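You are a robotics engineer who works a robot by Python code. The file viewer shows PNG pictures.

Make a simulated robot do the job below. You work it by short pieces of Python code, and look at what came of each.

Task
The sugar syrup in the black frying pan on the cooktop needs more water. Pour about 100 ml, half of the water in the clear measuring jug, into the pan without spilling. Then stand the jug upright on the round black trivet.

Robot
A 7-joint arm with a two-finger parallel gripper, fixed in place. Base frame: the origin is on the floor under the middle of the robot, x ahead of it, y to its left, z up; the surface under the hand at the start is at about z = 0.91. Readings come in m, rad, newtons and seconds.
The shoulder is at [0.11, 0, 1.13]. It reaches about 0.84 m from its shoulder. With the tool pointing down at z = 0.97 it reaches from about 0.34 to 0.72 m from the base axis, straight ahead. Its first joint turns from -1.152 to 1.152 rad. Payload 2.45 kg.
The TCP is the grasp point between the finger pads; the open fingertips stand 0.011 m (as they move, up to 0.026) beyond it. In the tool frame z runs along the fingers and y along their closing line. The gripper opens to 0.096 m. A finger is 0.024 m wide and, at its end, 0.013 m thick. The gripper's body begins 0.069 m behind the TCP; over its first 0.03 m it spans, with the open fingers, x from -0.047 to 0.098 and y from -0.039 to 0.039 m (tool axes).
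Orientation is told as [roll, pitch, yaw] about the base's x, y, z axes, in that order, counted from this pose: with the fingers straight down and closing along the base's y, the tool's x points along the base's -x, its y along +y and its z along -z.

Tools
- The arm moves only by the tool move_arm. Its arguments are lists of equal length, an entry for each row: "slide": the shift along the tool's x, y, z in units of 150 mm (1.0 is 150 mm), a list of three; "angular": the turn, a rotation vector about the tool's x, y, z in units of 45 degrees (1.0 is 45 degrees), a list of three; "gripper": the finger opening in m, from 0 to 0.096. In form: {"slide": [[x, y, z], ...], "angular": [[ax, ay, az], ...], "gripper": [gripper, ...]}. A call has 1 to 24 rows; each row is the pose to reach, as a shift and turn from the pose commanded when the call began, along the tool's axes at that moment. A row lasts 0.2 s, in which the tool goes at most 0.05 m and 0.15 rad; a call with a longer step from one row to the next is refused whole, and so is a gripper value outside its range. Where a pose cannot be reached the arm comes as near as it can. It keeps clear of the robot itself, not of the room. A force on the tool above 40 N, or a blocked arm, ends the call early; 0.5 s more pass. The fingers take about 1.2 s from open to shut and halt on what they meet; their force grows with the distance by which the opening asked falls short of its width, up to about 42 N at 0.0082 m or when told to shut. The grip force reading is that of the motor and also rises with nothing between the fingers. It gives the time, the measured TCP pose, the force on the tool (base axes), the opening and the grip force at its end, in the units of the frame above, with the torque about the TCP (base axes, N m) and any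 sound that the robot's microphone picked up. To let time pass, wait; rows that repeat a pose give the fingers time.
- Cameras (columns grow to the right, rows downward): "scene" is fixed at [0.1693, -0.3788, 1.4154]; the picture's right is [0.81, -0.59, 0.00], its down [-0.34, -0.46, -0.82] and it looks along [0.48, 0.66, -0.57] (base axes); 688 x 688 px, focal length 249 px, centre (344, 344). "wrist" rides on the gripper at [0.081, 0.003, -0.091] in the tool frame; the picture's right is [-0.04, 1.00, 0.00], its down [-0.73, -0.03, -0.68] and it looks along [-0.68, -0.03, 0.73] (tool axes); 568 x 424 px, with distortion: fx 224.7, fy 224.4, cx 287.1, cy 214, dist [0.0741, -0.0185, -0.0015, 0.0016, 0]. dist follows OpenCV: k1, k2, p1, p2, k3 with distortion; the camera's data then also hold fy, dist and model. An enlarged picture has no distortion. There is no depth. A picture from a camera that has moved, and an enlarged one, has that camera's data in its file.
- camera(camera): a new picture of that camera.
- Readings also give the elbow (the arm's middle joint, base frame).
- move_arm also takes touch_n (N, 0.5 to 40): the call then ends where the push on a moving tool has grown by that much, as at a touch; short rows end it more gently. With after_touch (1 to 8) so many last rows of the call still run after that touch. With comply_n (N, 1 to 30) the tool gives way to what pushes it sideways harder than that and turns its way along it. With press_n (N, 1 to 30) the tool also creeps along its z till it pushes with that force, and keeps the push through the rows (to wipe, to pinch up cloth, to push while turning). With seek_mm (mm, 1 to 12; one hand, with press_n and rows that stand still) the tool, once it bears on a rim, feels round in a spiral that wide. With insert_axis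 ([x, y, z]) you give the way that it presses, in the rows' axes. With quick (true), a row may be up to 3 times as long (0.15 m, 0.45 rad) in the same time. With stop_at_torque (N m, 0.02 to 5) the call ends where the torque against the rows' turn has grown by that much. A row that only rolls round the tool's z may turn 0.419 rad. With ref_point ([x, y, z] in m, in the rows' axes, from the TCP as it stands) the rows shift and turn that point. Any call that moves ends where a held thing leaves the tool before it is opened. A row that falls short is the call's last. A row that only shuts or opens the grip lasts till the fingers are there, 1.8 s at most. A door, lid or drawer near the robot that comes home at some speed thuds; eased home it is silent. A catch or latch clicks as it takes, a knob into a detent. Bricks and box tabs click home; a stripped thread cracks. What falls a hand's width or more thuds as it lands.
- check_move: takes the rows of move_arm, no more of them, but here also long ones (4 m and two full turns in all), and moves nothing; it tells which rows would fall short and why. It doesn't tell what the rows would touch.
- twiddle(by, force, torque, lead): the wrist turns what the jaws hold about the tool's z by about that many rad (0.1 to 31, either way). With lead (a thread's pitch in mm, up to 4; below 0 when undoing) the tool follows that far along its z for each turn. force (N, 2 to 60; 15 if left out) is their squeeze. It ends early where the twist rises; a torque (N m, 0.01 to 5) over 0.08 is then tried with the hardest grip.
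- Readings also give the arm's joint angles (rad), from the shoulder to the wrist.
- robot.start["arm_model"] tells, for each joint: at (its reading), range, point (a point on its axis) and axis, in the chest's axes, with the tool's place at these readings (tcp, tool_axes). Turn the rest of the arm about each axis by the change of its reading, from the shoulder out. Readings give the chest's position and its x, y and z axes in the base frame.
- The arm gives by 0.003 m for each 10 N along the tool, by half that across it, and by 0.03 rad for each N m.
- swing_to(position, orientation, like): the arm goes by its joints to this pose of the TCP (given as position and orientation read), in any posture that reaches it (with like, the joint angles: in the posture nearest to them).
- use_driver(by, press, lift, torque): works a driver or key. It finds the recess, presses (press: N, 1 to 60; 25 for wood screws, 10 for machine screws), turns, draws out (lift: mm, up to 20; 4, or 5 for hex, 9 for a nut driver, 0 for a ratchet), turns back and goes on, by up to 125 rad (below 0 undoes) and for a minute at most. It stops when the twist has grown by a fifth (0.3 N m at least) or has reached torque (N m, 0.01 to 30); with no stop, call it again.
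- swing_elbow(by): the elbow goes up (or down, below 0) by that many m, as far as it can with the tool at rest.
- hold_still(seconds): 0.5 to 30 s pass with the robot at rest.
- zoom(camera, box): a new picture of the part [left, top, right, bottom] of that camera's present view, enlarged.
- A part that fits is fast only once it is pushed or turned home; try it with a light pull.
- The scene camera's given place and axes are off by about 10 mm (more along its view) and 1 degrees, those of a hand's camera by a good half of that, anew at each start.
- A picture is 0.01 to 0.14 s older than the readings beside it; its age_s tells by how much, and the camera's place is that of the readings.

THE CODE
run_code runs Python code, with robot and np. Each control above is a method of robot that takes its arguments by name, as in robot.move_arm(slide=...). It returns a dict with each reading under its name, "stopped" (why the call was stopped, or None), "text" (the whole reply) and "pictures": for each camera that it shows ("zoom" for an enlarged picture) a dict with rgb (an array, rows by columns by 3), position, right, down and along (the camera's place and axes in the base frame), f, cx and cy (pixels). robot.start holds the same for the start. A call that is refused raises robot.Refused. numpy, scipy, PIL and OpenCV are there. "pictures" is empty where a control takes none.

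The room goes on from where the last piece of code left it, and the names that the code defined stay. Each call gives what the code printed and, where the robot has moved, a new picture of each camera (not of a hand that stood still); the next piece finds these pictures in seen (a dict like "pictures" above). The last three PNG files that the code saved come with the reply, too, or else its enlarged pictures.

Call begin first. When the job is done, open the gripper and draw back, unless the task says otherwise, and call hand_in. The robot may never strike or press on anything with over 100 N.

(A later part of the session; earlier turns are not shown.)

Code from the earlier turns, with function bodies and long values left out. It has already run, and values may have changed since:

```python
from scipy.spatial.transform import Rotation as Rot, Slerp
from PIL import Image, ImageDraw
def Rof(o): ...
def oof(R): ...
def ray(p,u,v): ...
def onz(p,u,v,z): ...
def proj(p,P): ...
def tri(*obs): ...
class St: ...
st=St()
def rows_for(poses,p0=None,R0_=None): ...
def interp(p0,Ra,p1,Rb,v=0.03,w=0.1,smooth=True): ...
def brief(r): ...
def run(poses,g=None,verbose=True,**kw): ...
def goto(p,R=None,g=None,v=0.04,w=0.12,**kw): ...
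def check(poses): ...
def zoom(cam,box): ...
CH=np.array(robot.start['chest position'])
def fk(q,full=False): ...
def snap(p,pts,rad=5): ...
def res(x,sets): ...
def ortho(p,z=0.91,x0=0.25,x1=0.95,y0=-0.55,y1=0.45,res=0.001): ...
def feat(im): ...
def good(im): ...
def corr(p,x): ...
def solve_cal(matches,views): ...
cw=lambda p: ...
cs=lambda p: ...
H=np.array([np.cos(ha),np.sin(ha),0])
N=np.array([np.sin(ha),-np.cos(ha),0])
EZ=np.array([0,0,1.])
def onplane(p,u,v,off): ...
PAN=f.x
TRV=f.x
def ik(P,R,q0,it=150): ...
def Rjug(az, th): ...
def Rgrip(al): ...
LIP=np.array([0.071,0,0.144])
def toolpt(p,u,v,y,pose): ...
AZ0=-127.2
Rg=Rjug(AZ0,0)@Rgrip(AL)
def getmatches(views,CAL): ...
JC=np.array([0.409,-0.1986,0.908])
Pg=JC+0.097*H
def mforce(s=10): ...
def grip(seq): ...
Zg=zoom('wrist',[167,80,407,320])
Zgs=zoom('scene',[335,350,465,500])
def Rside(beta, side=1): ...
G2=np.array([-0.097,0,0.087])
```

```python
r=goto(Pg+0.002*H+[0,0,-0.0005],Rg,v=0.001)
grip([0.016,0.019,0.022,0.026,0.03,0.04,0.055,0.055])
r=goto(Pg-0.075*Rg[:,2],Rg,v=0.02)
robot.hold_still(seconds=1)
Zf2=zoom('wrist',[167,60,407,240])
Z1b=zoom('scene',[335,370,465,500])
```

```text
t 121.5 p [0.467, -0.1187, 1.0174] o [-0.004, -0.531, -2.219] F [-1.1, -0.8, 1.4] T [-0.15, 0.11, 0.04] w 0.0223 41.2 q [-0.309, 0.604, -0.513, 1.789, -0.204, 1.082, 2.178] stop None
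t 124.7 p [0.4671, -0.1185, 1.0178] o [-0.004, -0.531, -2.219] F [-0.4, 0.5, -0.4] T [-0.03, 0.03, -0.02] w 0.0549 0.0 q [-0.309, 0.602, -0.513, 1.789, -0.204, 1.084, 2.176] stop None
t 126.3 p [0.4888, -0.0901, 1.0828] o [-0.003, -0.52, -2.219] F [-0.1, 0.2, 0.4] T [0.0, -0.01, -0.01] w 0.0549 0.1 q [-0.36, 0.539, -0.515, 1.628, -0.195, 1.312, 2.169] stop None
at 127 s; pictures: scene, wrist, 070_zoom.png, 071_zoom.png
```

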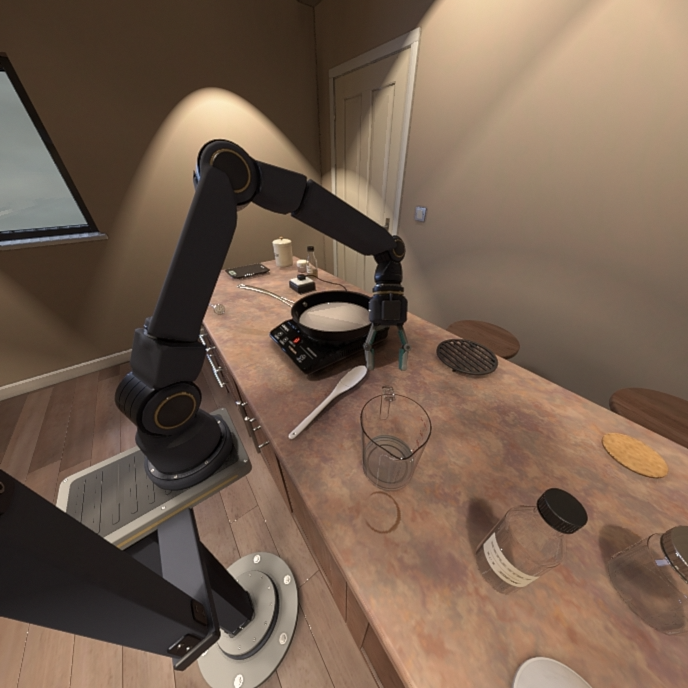

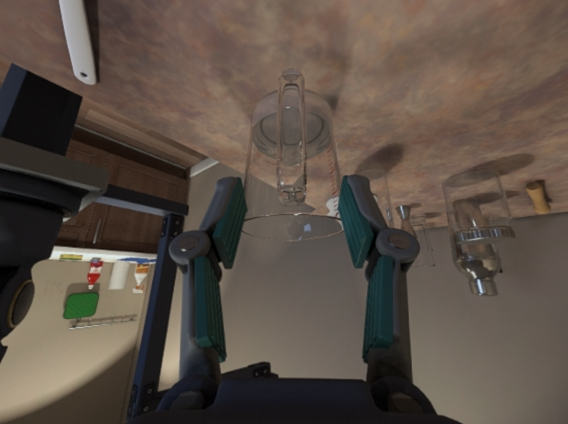

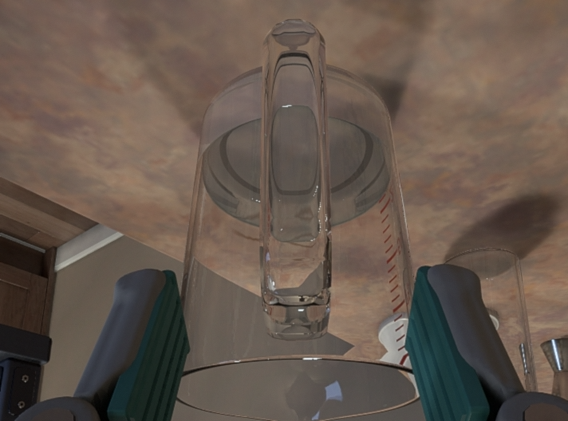

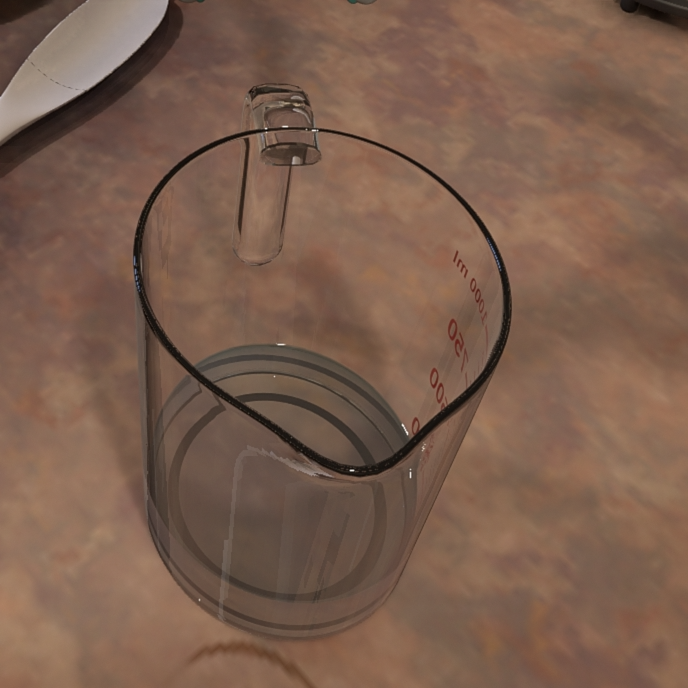

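```python
JC=np.array([0.4083,-0.1962,0.908])
BE=45;RS=Rside(BE,-1);G2=np.array([-0.097,0,0.090])
Rj=Rjug(AZ0,0);Rs=Rj@RS;Ps=JC+Rj@G2;print(Ps,oof(Rs))
q=np.array([0.5342,0.9154,0.1969,1.313,0.0539,1.6819,-2.8589])
for nm,P in dict(grasp=Ps,pre=Ps+0.05*N+0.03*EZ,pre2=Ps+0.05*N+0.08*EZ,up=Ps+0.1*EZ,up2=Ps+0.16*EZ).items():
    qq,e=ik(P,Rs,q);print(nm,P,qq,round(e,4),round(np.linalg.norm(P-0.2166*Rs[:,2]-CH),3))
for az in (70,90,110):
    s=np.array([np.cos(np.radians(az)),np.sin(np.radians(az)),0])
    for th,lz in ((0,1.2),(40,1.15),(65,1.09),(82,1.06)):
        Rj=Rjug(az,th);L=np.array([PAN[0],PAN[1],lz])-0.035*s;P=L+Rj@(G2-LIP);R=Rj@RS
        qq,e=ik(P,R,[-0.3,0.3,0,1.6,0,0.5,0]);print('pour',az,th,P,qq,round(e,4),round(np.linalg.norm(P-0.2166*R[:,2]-CH),3))
for az in (45,60,75,90):
  for dz in (0,0.05):
    Rj=Rjug(az,0);R=Rj@RS;P=np.array([TRV[0],TRV[1],0.932+dz])+Rj@G2;qq,e=ik(P,R,[0.1,0.6,0,1.2,0,0.5,0]);print('place',az,qq,round(e,4),round(np.linalg.norm(P-0.2166*R[:,2]-CH),3))
goto([0.50,-0.10,1.18],Rof([0,0,np.radians(-120)]))
goto([0.50,-0.13,1.18],Rof([0,0,np.radians(0)]))
goto([0.52,-0.16,1.16],Rof([0,0,np.radians(135)]))
```

```text
[ 0.4669 -0.1189  0.998 ] [ 0.     -0.7854  2.4923]
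grasp [ 0.4669 -0.1189  0.998 ] [ 0.5323  0.9055  0.1987  1.322   0.0569  1.6822 -2.8551] 0.0 0.524
pre [ 0.5068 -0.1492  1.028 ] [ 0.5215  1.0213  0.1914  0.9711  0.0461  1.9178 -2.8495] 0.0 0.574
pre2 [ 0.5068 -0.1492  1.078 ] [ 0.5495  0.9693  0.2673  0.9111  0.0212  1.9771 -2.799 ] 0.0204 0.581
up [ 0.4669 -0.1189  1.098 ] [ 0.5376  0.7579  0.2142  1.2382  0.0871  1.9093 -2.8187] 0.0 0.537
up2 [ 0.4669 -0.1189  1.158 ] [ 0.642   0.7304  0.4271  1.1209  0.0311  1.9771 -2.6952] 0.0338 0.554
pour 70 0 [0.531  0.0629 1.146 ] [-0.8654  0.0493 -0.483   2.1482 -1.0244  0.5633  1.5283] 0.0 0.345
pour 70 40 [0.5326 0.0672 1.2166] [-0.9291  0.234  -0.3887  1.7986 -0.9887  1.2238  1.0146] 0.0 0.43
pour 70 65 [0.5475 0.1081 1.2194] [-1.0213  0.5138 -0.4387  1.589  -1.0464  1.4641  0.7875] 0.0001 0.474
pour 70 82 [0.5622 0.1486 1.2188] [-1.0574  0.7282 -0.4746  1.4012 -1.0952  1.6009  0.5802] 0.0 0.51
pour 90 0 [0.6005 0.0507 1.146 ] [-0.4228  0.1668 -0.3011  2.0049 -0.2654  0.2054  0.3836] 0.0 0.381
pour 90 40 [0.6005 0.0553 1.2166] [-0.8182  0.2177 -0.4509  1.8257 -1.0886  0.7889  0.7885] 0.0 0.424
pour 90 65 [0.6005 0.0987 1.2194] [-1.0058  0.4194 -0.5039  1.7486 -1.272   1.0658  0.7746] 0.0 0.441
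pour 90 82 [0.6005 0.1418 1.2188] [-1.087   0.5922 -0.5181  1.6552 -1.3387  1.236   0.6863] 0.0002 0.461
pour 110 0 [0.6699 0.0629 1.146 ] [ 0.2052  0.382   0.2965  1.709   0.3639  0.332  -0.6209] 0.0001 0.449
pour 110 40 [0.6683 0.0672 1.2166] [-0.6623  0.2977 -0.4745  1.7271 -0.8961  0.3572  0.3495] 0.0 0.445
pour 110 65 [0.6534 0.1081 1.2194] [-1.0152  0.4089 -0.6682  1.8088 -1.5395  0.6115  0.8442] 0.0 0.427
pour 110 82 [0.6387 0.1486 1.2188] [-1.087   0.5083 -0.6037  1.8215 -1.7011  0.8815  0.8831] 0.0002 0.425
place 45 [-0.1831  1.0704 -0.61    1.0308 -0.0239  0.5279  0.8285] 0.0 0.567
place 45 [-0.159   0.9934 -0.5735  0.9806 -0.0628  0.6298  0.7989] 0.0 0.573
place 60 [ 0.0127  1.0284 -0.3551  1.0143 -0.0074  0.3924  0.4446] 0.0 0.569
place 60 [ 0.0293  0.961  -0.3304  0.9633 -0.0282  0.5022  0.4249] 0.0 0.575
place 75 [ 0.24    1.0799 -0.0312  0.8594  0.0357  0.4172 -0.0083] 0.0 0.587
place 75 [ 0.2397  1.0249 -0.0339  0.7984  0.0341  0.5332 -0.0059] 0.0 0.593
place 90 [ 0.3601  1.297   0.2385  0.4258  0.0619  0.6833 -0.4174] 0.0001 0.618
place 90 [ 0.3294  1.3319  0.2025  0.1789  0.0697  0.8868 -0.3813] 0.001 0.624
t 129.2 p [0.4992, -0.0995, 1.1809] o [0.001, 0.002, -2.097] F [-0.1, 0.7, 0.4] T [0.04, 0.0, -0.02] w 0.0549 0.0 q [-0.124, 0.267, -0.466, 1.548, 0.124, 1.356, 1.74] stop None
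t 135.2 p [0.5003, -0.1289, 1.18] o [0.0, -0.004, -0.001] F [0.3, 0.5, 0.6] T [-0.01, 0.02, -0.01] w 0.0549 0.0 q [0.169, 0.276, -0.19, 1.515, 0.054, 1.354, -0.365] stop None
t 141.7 p [0.5187, -0.1584, 1.1603] o [-0.002, 0.002, 2.351] F [0.3, 0.0, 0.3] T [0.01, 0.03, 0.0] w 0.0549 0.1 q [0.489, 0.375, 0.162, 1.44, -0.059, 1.33, -2.676] stop None
at 142 s; pictures: scene, wrist
```

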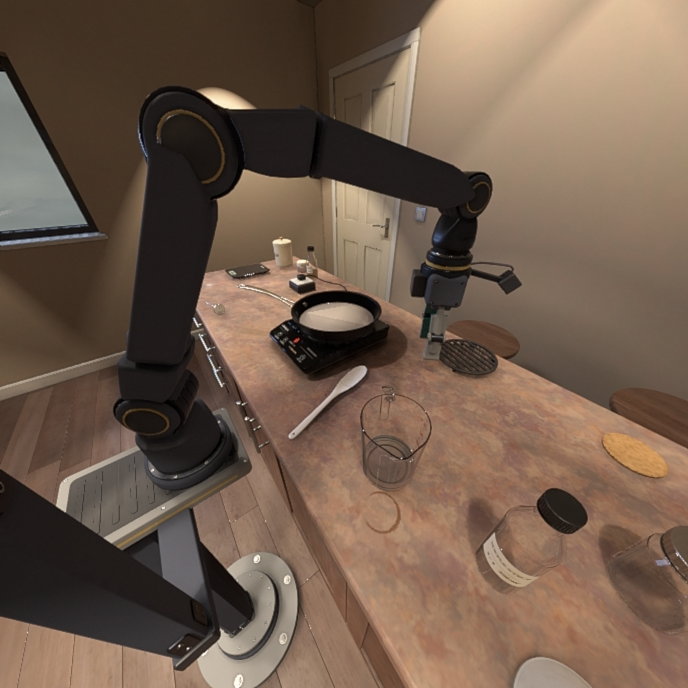

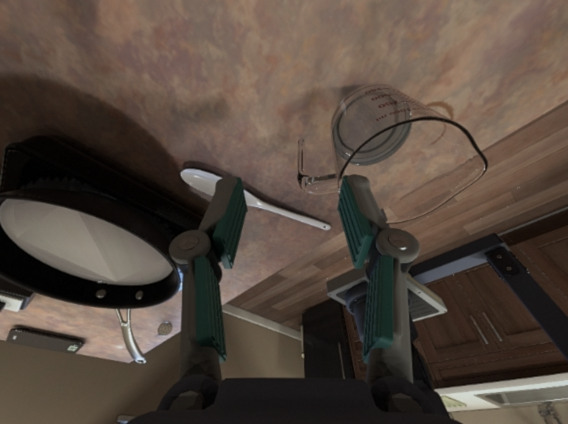

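```python
grip([0.028])
Pm=Ps+0.07*N+0.07*EZ;Rm=Rjug(AZ0,0)@Rside(68,-1)
Ppre=Ps+0.05*N+0.02*EZ
check([(Pm,Rm),(Ppre,Rs),(Ps,Rs)])
goto(Pm,Rm,v=0.03)
goto(Ppre,Rs,v=0.015,w=0.08)
robot.hold_still(seconds=1)
Wh=robot.camera(camera='wrist')['pictures']['wrist']
Zh=zoom('wrist',[220,70,540,310])
Zhs=zoom('scene',[345,340,495,490])
```

```text
t 142.7 p [0.5187, -0.1584, 1.1602] o [-0.002, 0.0, 2.351] F [-0.3, -0.2, 0.2] T [0.01, 0.01, -0.02] w 0.0274 0.0 q [0.49, 0.375, 0.162, 1.438, -0.058, 1.332, -2.677] stop None
every row is in reach
t 144.5 p [0.5202, -0.1607, 1.0659] o [0.002, -0.381, 2.497] F [1.1, 0.4, 0.0] T [0.03, 0.0, 0.0] w 0.0274 0.0 q [0.527, 0.728, 0.199, 1.236, -0.026, 1.557, -2.843] stop None
t 146.6 p [0.5052, -0.1489, 1.0195] o [0.0, -0.785, 2.495] F [-0.4, 0.2, 0.6] T [0.02, 0.01, 0.01] w 0.0274 0.1 q [0.532, 1.033, 0.215, 0.988, 0.028, 1.89, -2.843] stop None
at 148 s; pictures: scene, wrist, 085_zoom.png, 086_zoom.png
```

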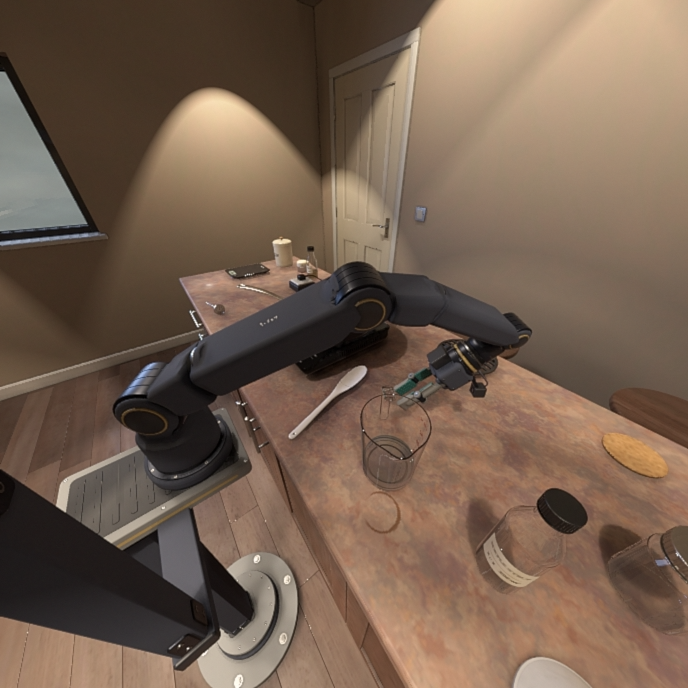

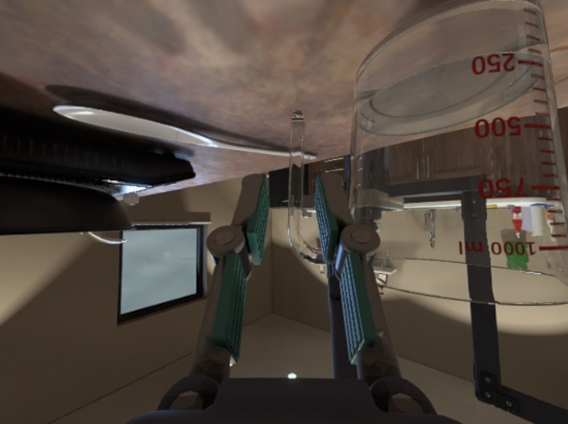

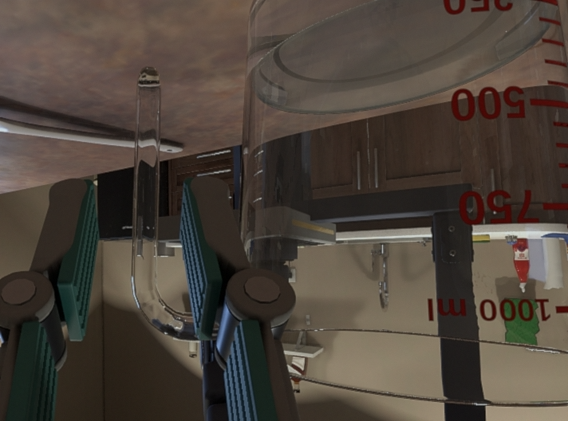

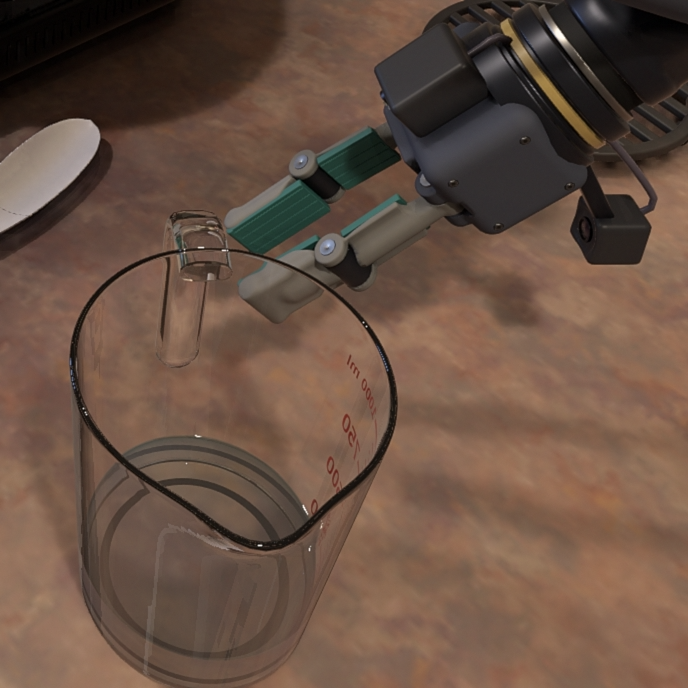

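```python
for nm,uv in dict(tip=(148,67),l1=(137,120),r1=(160,120),l2=(133,230),r2=(157,230),rootlow=(200,322),wall1=(247,100),wall2=(243,230)).items():
    print(nm,onplane(cw(Zh),*uv,0.0))
pose=(np.array(st.last['position']),Rof(st.last['orientation']))
def toolptx(p,u,v,x,pose):
    o,d=ray(p,u,v);P,R=pose;o=R.T@(o-P);d=R.T@d;return o+d*(x-o[0])/d[0]
print(toolptx(cw(Zh),96,180,0.011,pose),toolptx(cw(Zh),181,179,0.011,pose))
Zlev0=zoom('wrist',[340,0,568,170])
```

```text
tip [0.0942 0.9373]
l1 [0.0988 0.9591]
r1 [0.0895 0.9592]
l2 [0.1008 1.0039]
r2 [0.0911 1.004 ]
rootlow [0.0743 1.0409]
wall1 [0.0542 0.9515]
wall2 [0.0566 1.0043]
[ 0.011  -0.0157  0.0296] [0.011  0.0112 0.0296]
at 148 s; pictures: 088_zoom.png
```

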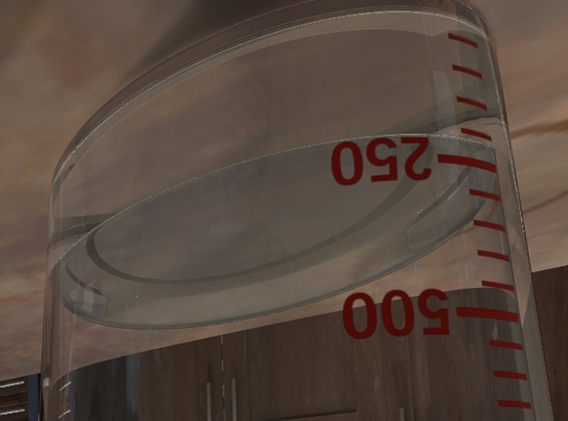

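```python
RS=Rot.from_euler('y',-2.4,degrees=True).as_matrix()@Rside(BE,-1);G2=np.array([-0.0945,0,0.090])
Rj=Rjug(AZ0,0);Rs=Rj@RS;Ps=JC+Rj@G2
goto(Ps+0.045*N+0.006*EZ,Rs,v=0.015)
goto(Ps+0.02*N+0.002*EZ+0.001*H,Rs,touch_n=3)
Zi0=zoom('wrist',[200,90,420,320])
if not st.last['stopped']: goto(Ps,Rs,touch_n=3)
print(mforce(3))
Zi=zoom('wrist',[200,90,420,320])
Zis=zoom('scene',[355,360,465,470])
```

```text
t 148.3 p [0.5, -0.146, 1.0037] o [0.06, -0.784, 2.452] F [-0.5, -0.2, 0.3] T [0.0, -0.03, -0.01] w 0.0274 0.0 q [0.52, 1.038, 0.202, 1.031, 0.009, 1.848, -2.824] stop None
t 149.7 p [0.4816, -0.1314, 0.999] o [0.057, -0.78, 2.455] F [-0.8, -0.2, 0.4] T [0.0, 0.0, -0.01] w 0.0274 0.1 q [0.529, 0.965, 0.211, 1.199, 0.016, 1.754, -2.819] stop None
t 150.8 p [0.4653, -0.1213, 0.9976] o [0.057, -0.78, 2.455] F [-0.3, -0.1, 0.2] T [-0.03, 0.0, -0.01] w 0.0274 0.0 q [0.517, 0.909, 0.187, 1.321, 0.038, 1.684, -2.831] stop None
[-0.04 -0.15 -0.05]
at 154 s; pictures: scene, wrist, 091_zoom.png, 094_zoom.png, 095_zoom.png
```

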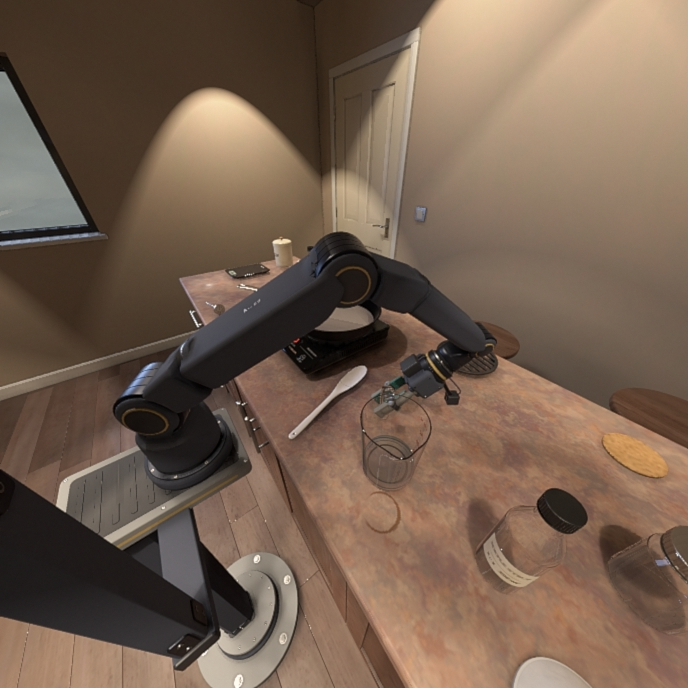

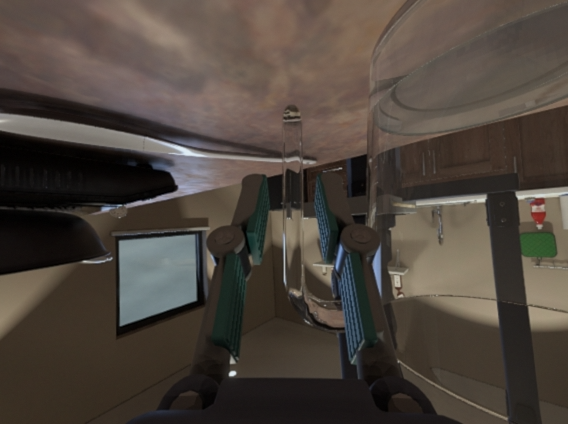

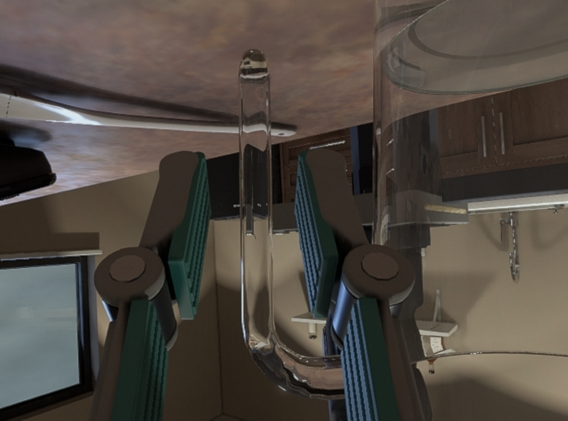

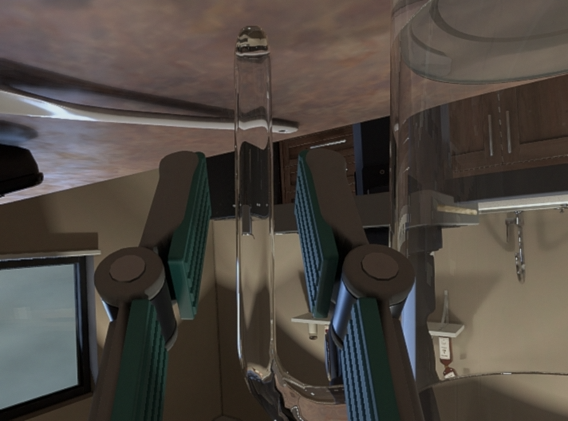

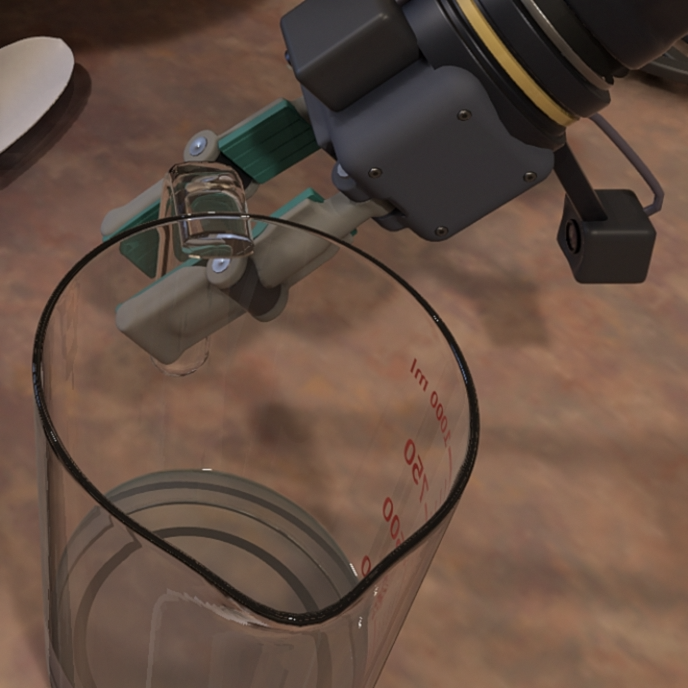

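```python
Ps=Ps+0.003*N+0.001*EZ-0.0003*H
goto(Ps,Rs,v=0.004)
F0=mforce(20);print('zero',F0)
grip([0.02,0.015,0.011,0.007,0.003])
grip([0.0,0.0,0.0])
print(mforce(2));brief(st.last)
pose_g=(np.array(st.last['position']),Rof(st.last['orientation']))
Wj0=robot.camera(camera='wrist')['pictures']['wrist']
Zj0=zoom('wrist',[200,60,568,336])
goto(Ps+0.015*EZ,Rs,v=0.003)
print(mforce(10));brief(st.last)
Zj1=zoom('wrist',[200,60,568,336])
Zjs=zoom('scene',[345,360,475,490])
```

```text
t 154.5 p [0.4663, -0.1228, 0.9984] o [0.057, -0.784, 2.454] F [0.0, 0.5, -0.4] T [0.02, 0.04, 0.01] w 0.0274 0.1 q [0.518, 0.913, 0.187, 1.306, 0.037, 1.696, -2.831] stop None
zero [-0.03  0.03 -0.04]
t 176.7 p [0.4664, -0.1227, 0.9983] o [0.057, -0.784, 2.454] F [0.1, 0.3, 0.8] T [-0.03, -0.07, 0.0] w 0.0097 28.1 q [0.518, 0.913, 0.187, 1.306, 0.037, 1.696, -2.831] stop None
t 177.5 p [0.4664, -0.1227, 0.9983] o [0.057, -0.784, 2.454] F [0.3, -0.1, 0.2] T [0.02, 0.0, 0.03] w 0.0097 27.6 q [0.518, 0.913, 0.187, 1.306, 0.037, 1.696, -2.831] stop None
[ 0.2  -0.06  0.14]
t 179.5 p [0.4664, -0.1227, 0.9983] o [0.055, -0.784, 2.454] F [0.0, -0.3, -0.2] T [0.03, 0.01, 0.04] w 0.0097 27.6 q [0.518, 0.913, 0.187, 1.306, 0.037, 1.696, -2.831] stop None
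t 181.4 p [0.4677, -0.1213, 1.0138] o [0.055, -0.782, 2.456] F [0.1, -0.5, -3.8] T [0.28, -0.21, 0.01] w 0.0097 27.7 q [0.522, 0.883, 0.194, 1.306, 0.042, 1.724, -2.826] stop None
[ 0.05  0.01 -3.42]
t 191.4 p [0.4676, -0.1214, 1.0138] o [0.055, -0.782, 2.456] F [0.0, 0.2, -3.0] T [0.24, -0.18, -0.02] w 0.0097 27.9 q [0.522, 0.883, 0.194, 1.306, 0.042, 1.724, -2.826] stop None
at 191 s; pictures: scene, wrist, 103_zoom.png, 106_zoom.png, 107_zoom.png
```

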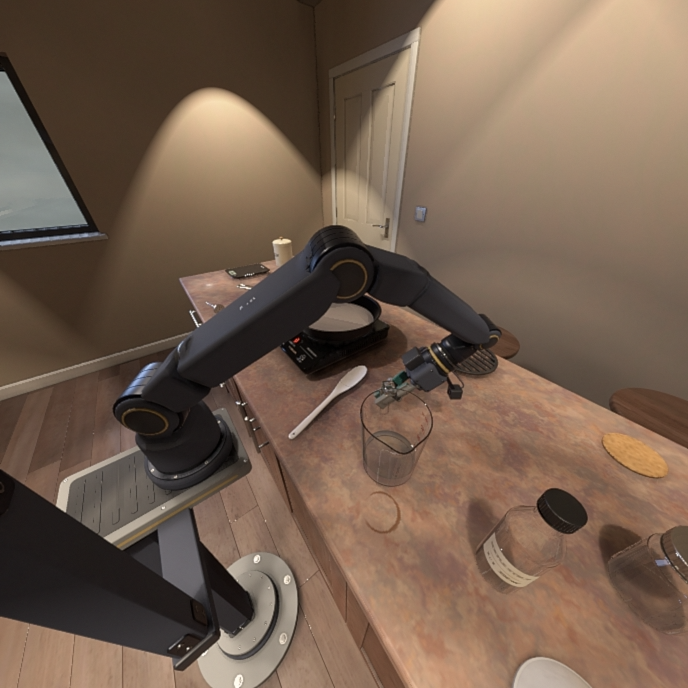

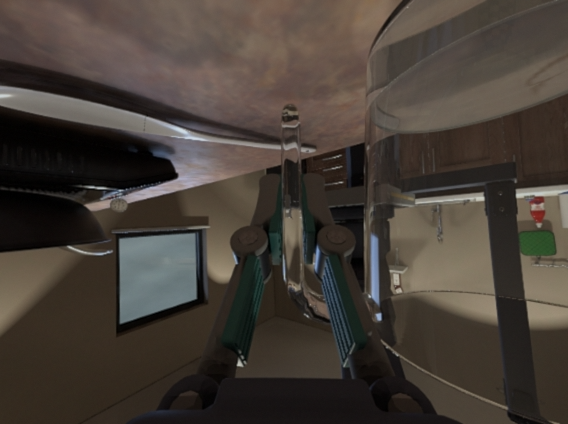

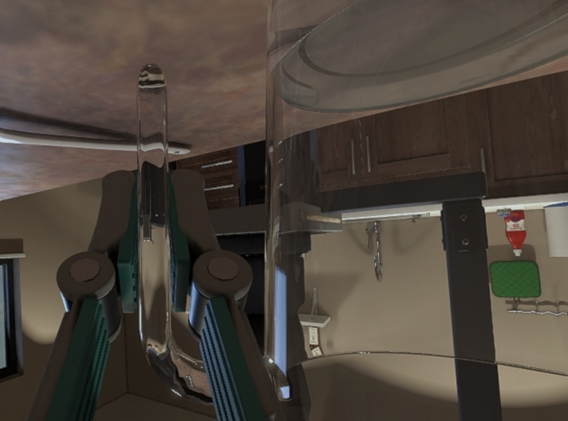

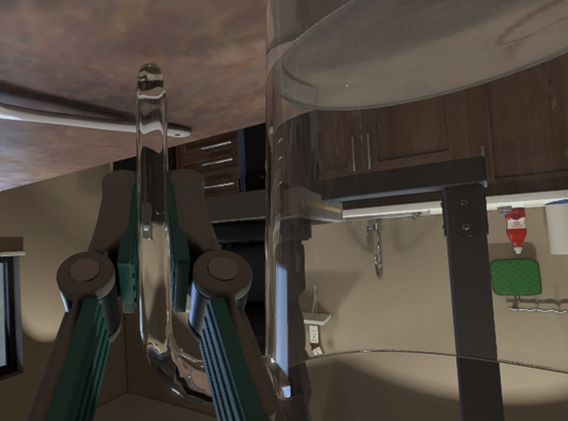

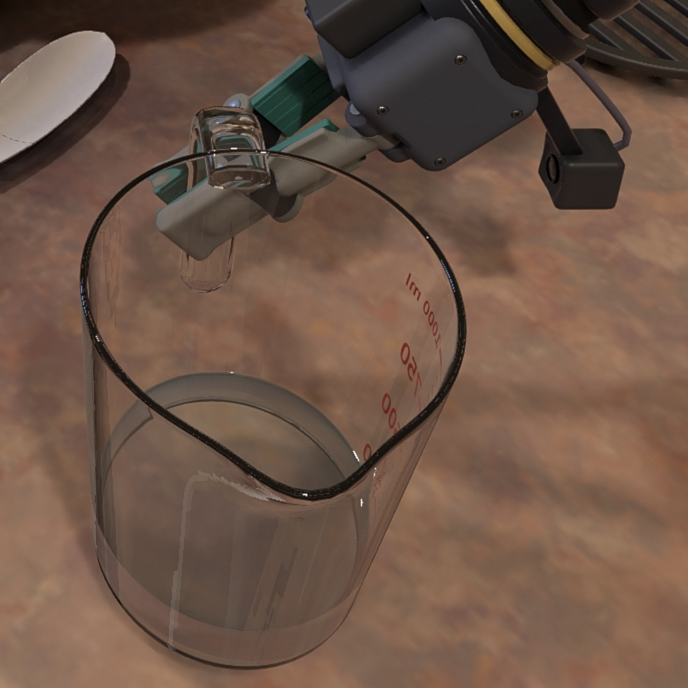

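```python
Rj=Rjug(AZ0,0);G2=Rj.T@(Ps-JC);print(G2)
AZ=80
def up_pose(P,az): return np.array(P,float),Rjug(az,0)@RS
w1=up_pose(Ps+0.07*EZ,AZ0);w2=up_pose([0.53,-0.12,1.13],175);w3=up_pose([0.57,-0.09,1.15],125);w4=up_pose([0.58,-0.06,1.16],AZ)
def pour_pose(th,zl=1.042,ahead=0.02,az=None):
    az=AZ if az is None else az
    s=np.array([np.cos(np.radians(az)),np.sin(np.radians(az)),0]);Rj=Rjug(az,th);t=np.radians(th)
    dz=min(0.021*np.sin(t)-0.144*np.cos(t),0)
    L=np.array([PAN[0],PAN[1],zl-dz+0.02*max(0,(55-th)/55)])+s*(ahead-0.04*max(0,(55-th)/55))
    return L+Rj@(G2-LIP),Rj@RS
check([w1,w2,w3,w4]+[pour_pose(t) for t in (0,20,40,55,65,75,82)])
goto(*w1,v=0.012)
goto(*w2,v=0.015,w=0.07)
Zk0=zoom('wrist',[200,60,568,336])
```

```text
[-0.0942  0.003   0.091 ]
every row is in reach
t 193.1 p [0.4669, -0.121, 1.0678] o [0.055, -0.78, 2.456] F [0.0, 0.2, -3.4] T [0.26, -0.23, 0.0] w 0.0097 27.5 q [0.529, 0.799, 0.209, 1.267, 0.052, 1.843, -2.806] stop None
t 197.9 p [0.5303, -0.1177, 1.1295] o [0.067, -0.782, 1.438] F [0.3, 0.5, -3.9] T [-0.04, -0.27, 0.0] w 0.0097 27.5 q [0.654, 0.625, 0.115, 1.356, 0.6, 1.597, -2.131] stop None
at 198 s; pictures: scene, wrist, 112_zoom.png
```

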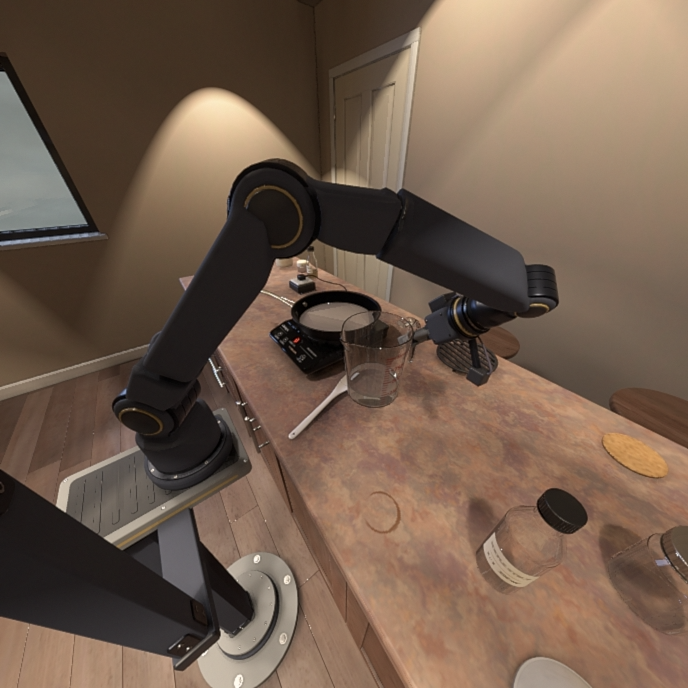

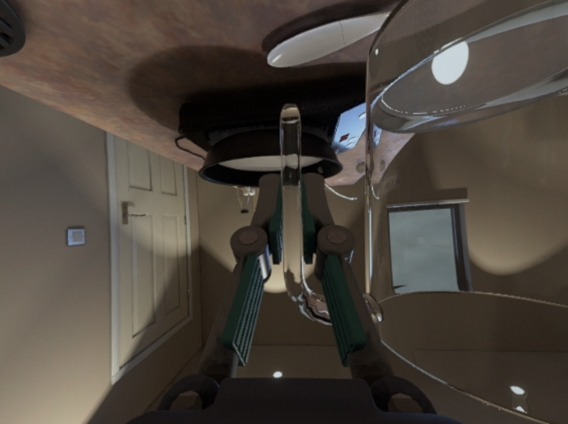

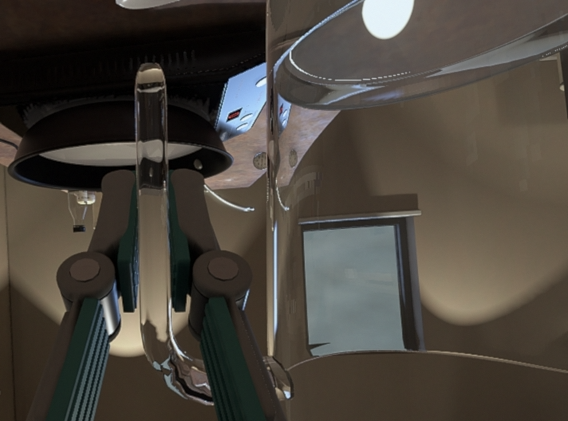

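```python
goto(*w3,v=0.015,w=0.07)
goto(*w4,v=0.015,w=0.07)
robot.hold_still(seconds=2)
Ffull=[mforce(30) for i in range(2)];print(Ffull);brief(st.last)
Wk=robot.camera(camera='wrist')['pictures']['wrist']
Zk1=zoom('wrist',[200,60,568,336])
Zk2=zoom('wrist',[340,0,568,170])
Zks=zoom('scene',[270,200,470,400])
```

```text
t 202.2 p [0.5689, -0.0886, 1.1502] o [0.064, -0.785, 0.569] F [-0.7, 0.3, -3.3] T [-0.26, -0.16, 0.01] w 0.0097 27.9 q [0.55, 0.276, 0.066, 1.838, 0.935, 0.901, -1.646] stop None
t 205.9 p [0.5803, -0.0611, 1.1589] o [0.06, -0.784, -0.209] F [-0.1, -0.3, -3.1] T [-0.35, 0.0, -0.04] w 0.0097 28.0 q [-0.01, 0.082, -0.145, 2.053, 0.059, 0.225, 0.003] stop None
[array([ 0.  ,  0.01, -3.49]), array([ 0.01,  0.03, -3.52])]
t 267.9 p [0.5804, -0.0608, 1.1588] o [0.056, -0.786, -0.215] F [0.3, 1.2, -3.6] T [-0.33, 0.08, 0.02] w 0.0097 27.9 q [-0.031, 0.082, -0.161, 2.054, 0.016, 0.218, 0.056] stop None
at 268 s; pictures: scene, wrist, 120_zoom.png, 121_zoom.png, 122_zoom.png
```

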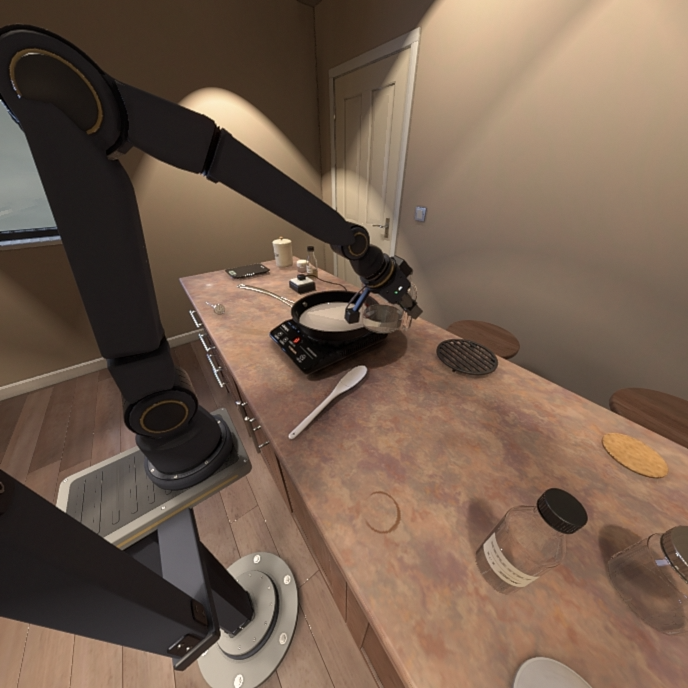

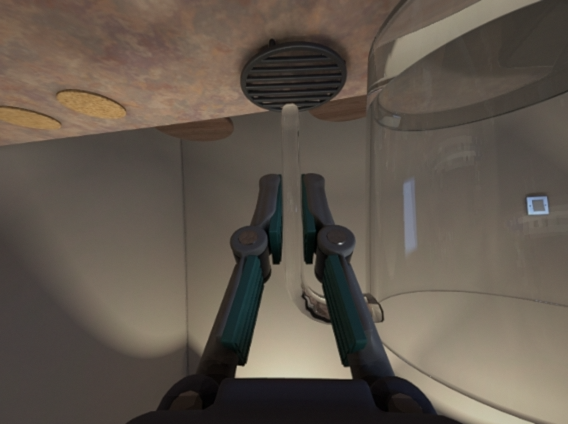

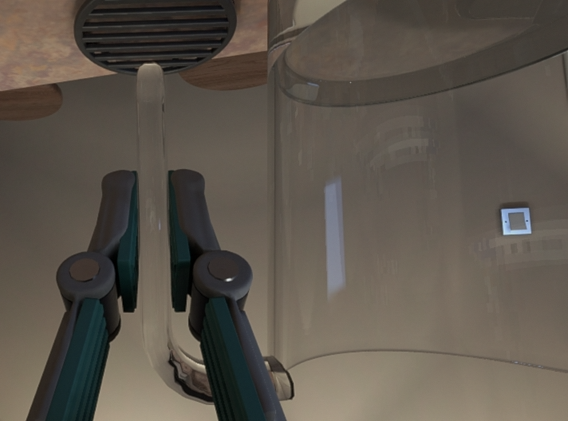

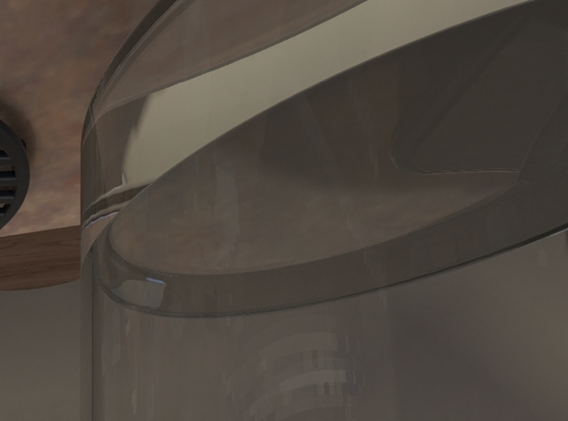

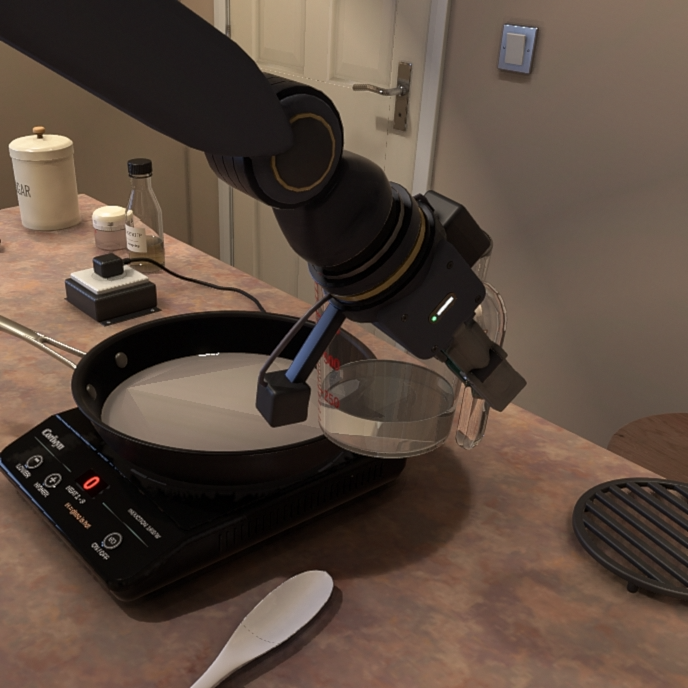

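```python
def tilt_path(t0,t1,rate,**kw):
    n=max(1,int(np.ceil(abs(t1-t0)/(rate*0.2))));return [pour_pose(t0+(t1-t0)*i/n,**kw) for i in range(1,n+1)]
goto(*pour_pose(15,zl=1.052),v=0.012,w=0.04)
run(tilt_path(15,50,8,zl=1.052));TH=50
robot.hold_still(seconds=2)
print(mforce(20));brief(st.last)
Zl=zoom('scene',[270,200,420,350])
def overlay(p,pts,name):
    im=Image.fromarray(p['rgb'].copy());d=ImageDraw.Draw(im)
    for u,v in proj(p,np.array(pts)): d.ellipse([u-2,v-2,u+2,v+2],fill=(0,255,0))
    im.save(name)
def jugpts():
    P=np.array(st.last['position']);Rj=Rof(st.last['orientation'])@RS.T
    a=np.linspace(0,2*np.pi,24,endpoint=False)
    pts=[LIP]+[[0.059*np.cos(t),0.059*np.sin(t),0.144] for t in a]+[[0.05*np.cos(t),0.05*np.sin(t),0.0] for t in a]
    return (np.array(pts)-G2)@Rj.T+P
pp=jugpts();print('lip',pp[0],'low',pp[pp[:,2].argmin()])
overlay(cs(Zl),list(pp)+[[pp[0][0],pp[0][1],0.985]],'ov.png')
```

```text
t 271.9 p [0.5637, 0.0751, 1.1918] o [-0.3, -0.767, 0.036] F [-0.5, -0.2, -4.5] T [-0.25, 0.07, -0.03] w 0.0097 28.0 q [-0.522, 0.094, -0.12, 1.937, -0.908, 0.695, 1.089] stop None
t 276.8 p [0.5741, 0.1286, 1.2234] o [-1.001, -0.505, 0.465] F [0.1, 0.2, -3.1] T [-0.15, -0.04, -0.05] w 0.0097 28.3 q [-0.794, 0.374, -0.155, 1.62, -1.094, 1.262, 0.894] stop None
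[-0.01  0.01 -3.57]
t 298.8 p [0.5742, 0.1282, 1.2237] o [-0.996, -0.495, 0.461] F [0.4, -0.5, -3.9] T [-0.14, 0.03, 0.03] w 0.0097 28.1 q [-0.791, 0.374, -0.155, 1.614, -1.087, 1.262, 0.883] stop None
lip [0.6024 0.2723 1.1312] low [0.5807 0.1504 1.0547]
at 299 s; pictures: scene, wrist, ov.png
```

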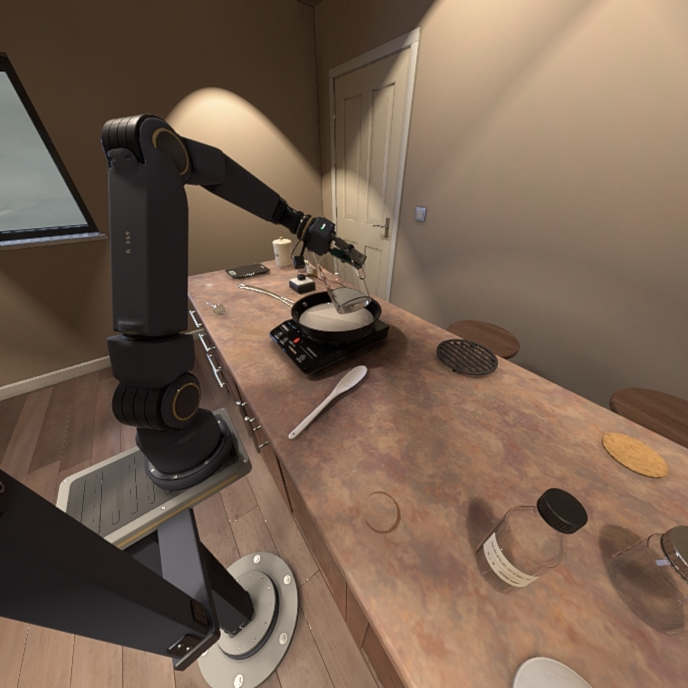

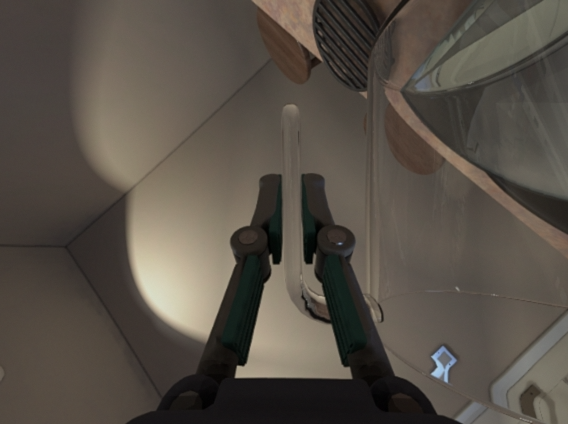

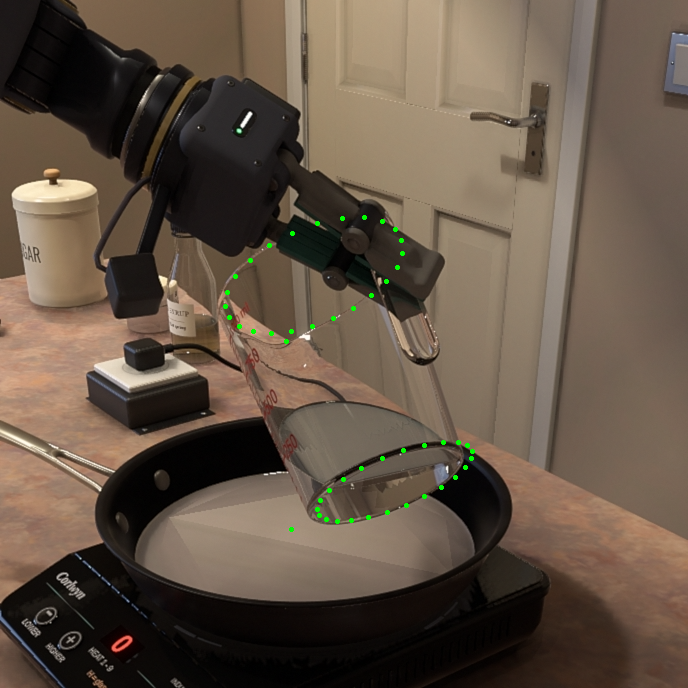

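```python
print('50',mforce(30))
goto(*pour_pose(55,zl=1.040),v=0.005,w=0.012);TH=55
log=[]
def step(th,rate=1.5,hold=8,settle=1.5):
    global TH
    run(tilt_path(TH,th,rate,zl=1.040),verbose=False);TH=th
    z=zoom('scene',[290,250,390,350])
    robot.hold_still(seconds=settle)
    F=mforce(hold);Rj=Rof(st.last['orientation'])@RS.T
    log.append((th,F[2]));print('th',th,'meas',round(np.degrees(np.arccos(Rj[2,2])),2),'F',F,'poured',round((3.52+F[2])/9.81*1000), [l for l in st.last['text'].split('\n') if 'sound' in l or 'hear' in l])
    return F[2]
for th in (58,60,62):
    Fz=step(th)
    if Fz>-3.35: break
```

```text
50 [ 0.01 -0.03 -3.52]
t 331.3 p [0.5757, 0.1396, 1.2092] o [-1.069, -0.444, 0.496] F [0.4, -0.3, -4.0] T [-0.1, -0.01, 0.03] w 0.0097 28.6 q [-0.819, 0.443, -0.155, 1.588, -1.119, 1.312, 0.883] stop None
th 58 meas 57.89 F [-0.02  0.02 -3.55] poured -3 []
th 60 meas 60.27 F [ 0.06 -0.01 -3.46] poured 6 []
th 62 meas 61.82 F [ 0.    0.05 -3.54] poured -2 []
at 367 s; pictures: scene, wrist, 133_zoom.png, 137_zoom.png, 141_zoom.png
```

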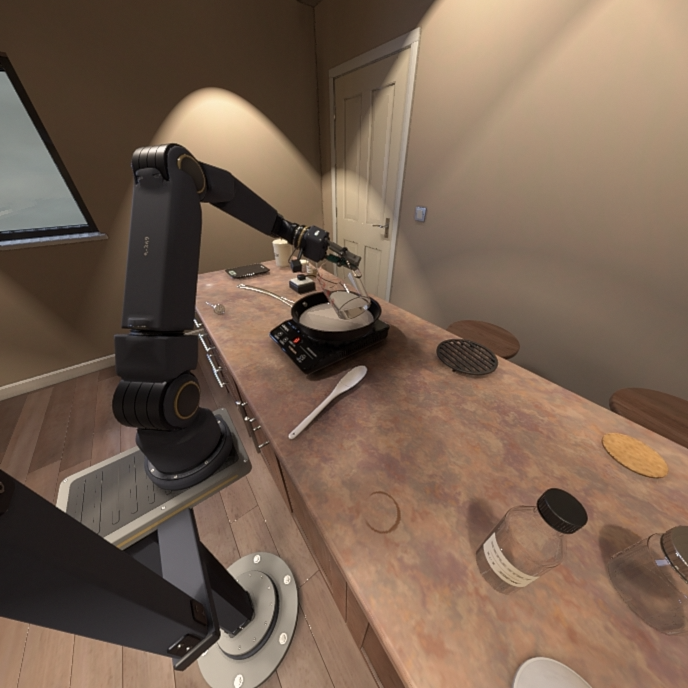

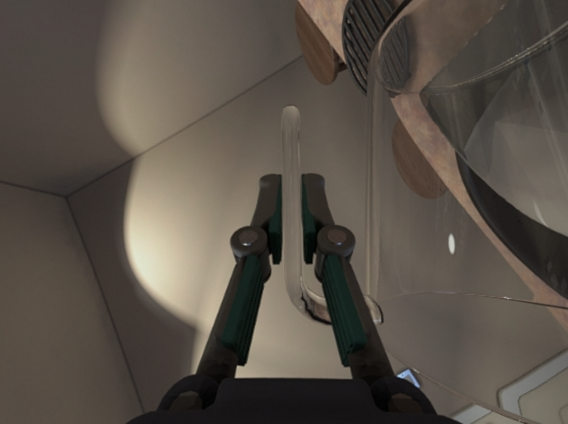

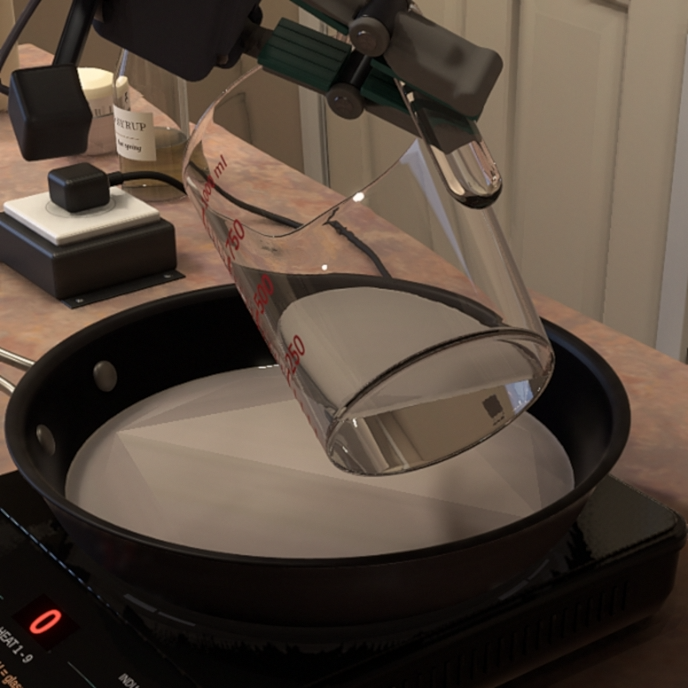

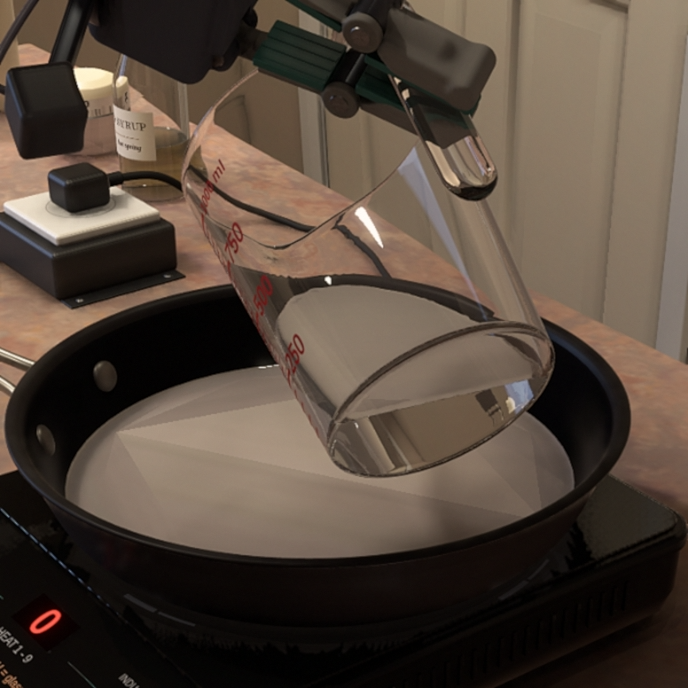

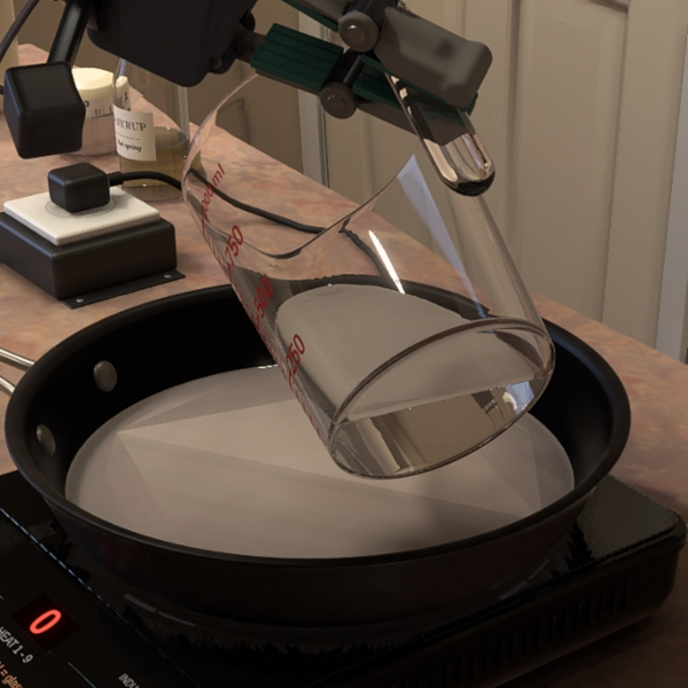

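```python
for th in (64,66,68,70,72):
    Fz=step(th,rate=2)
    if Fz>-3.32: break
```

```text
th 64 meas 63.7 F [-0.07 -0.06 -3.4 ] poured 12 []
th 66 meas 65.87 F [-0.02 -0.02 -3.32] poured 20 []
th 68 meas 68.12 F [ 0.06 -0.06 -3.02] poured 51 []
at 402 s; pictures: scene, wrist, 146_zoom.png, 150_zoom.png, 154_zoom.png
```

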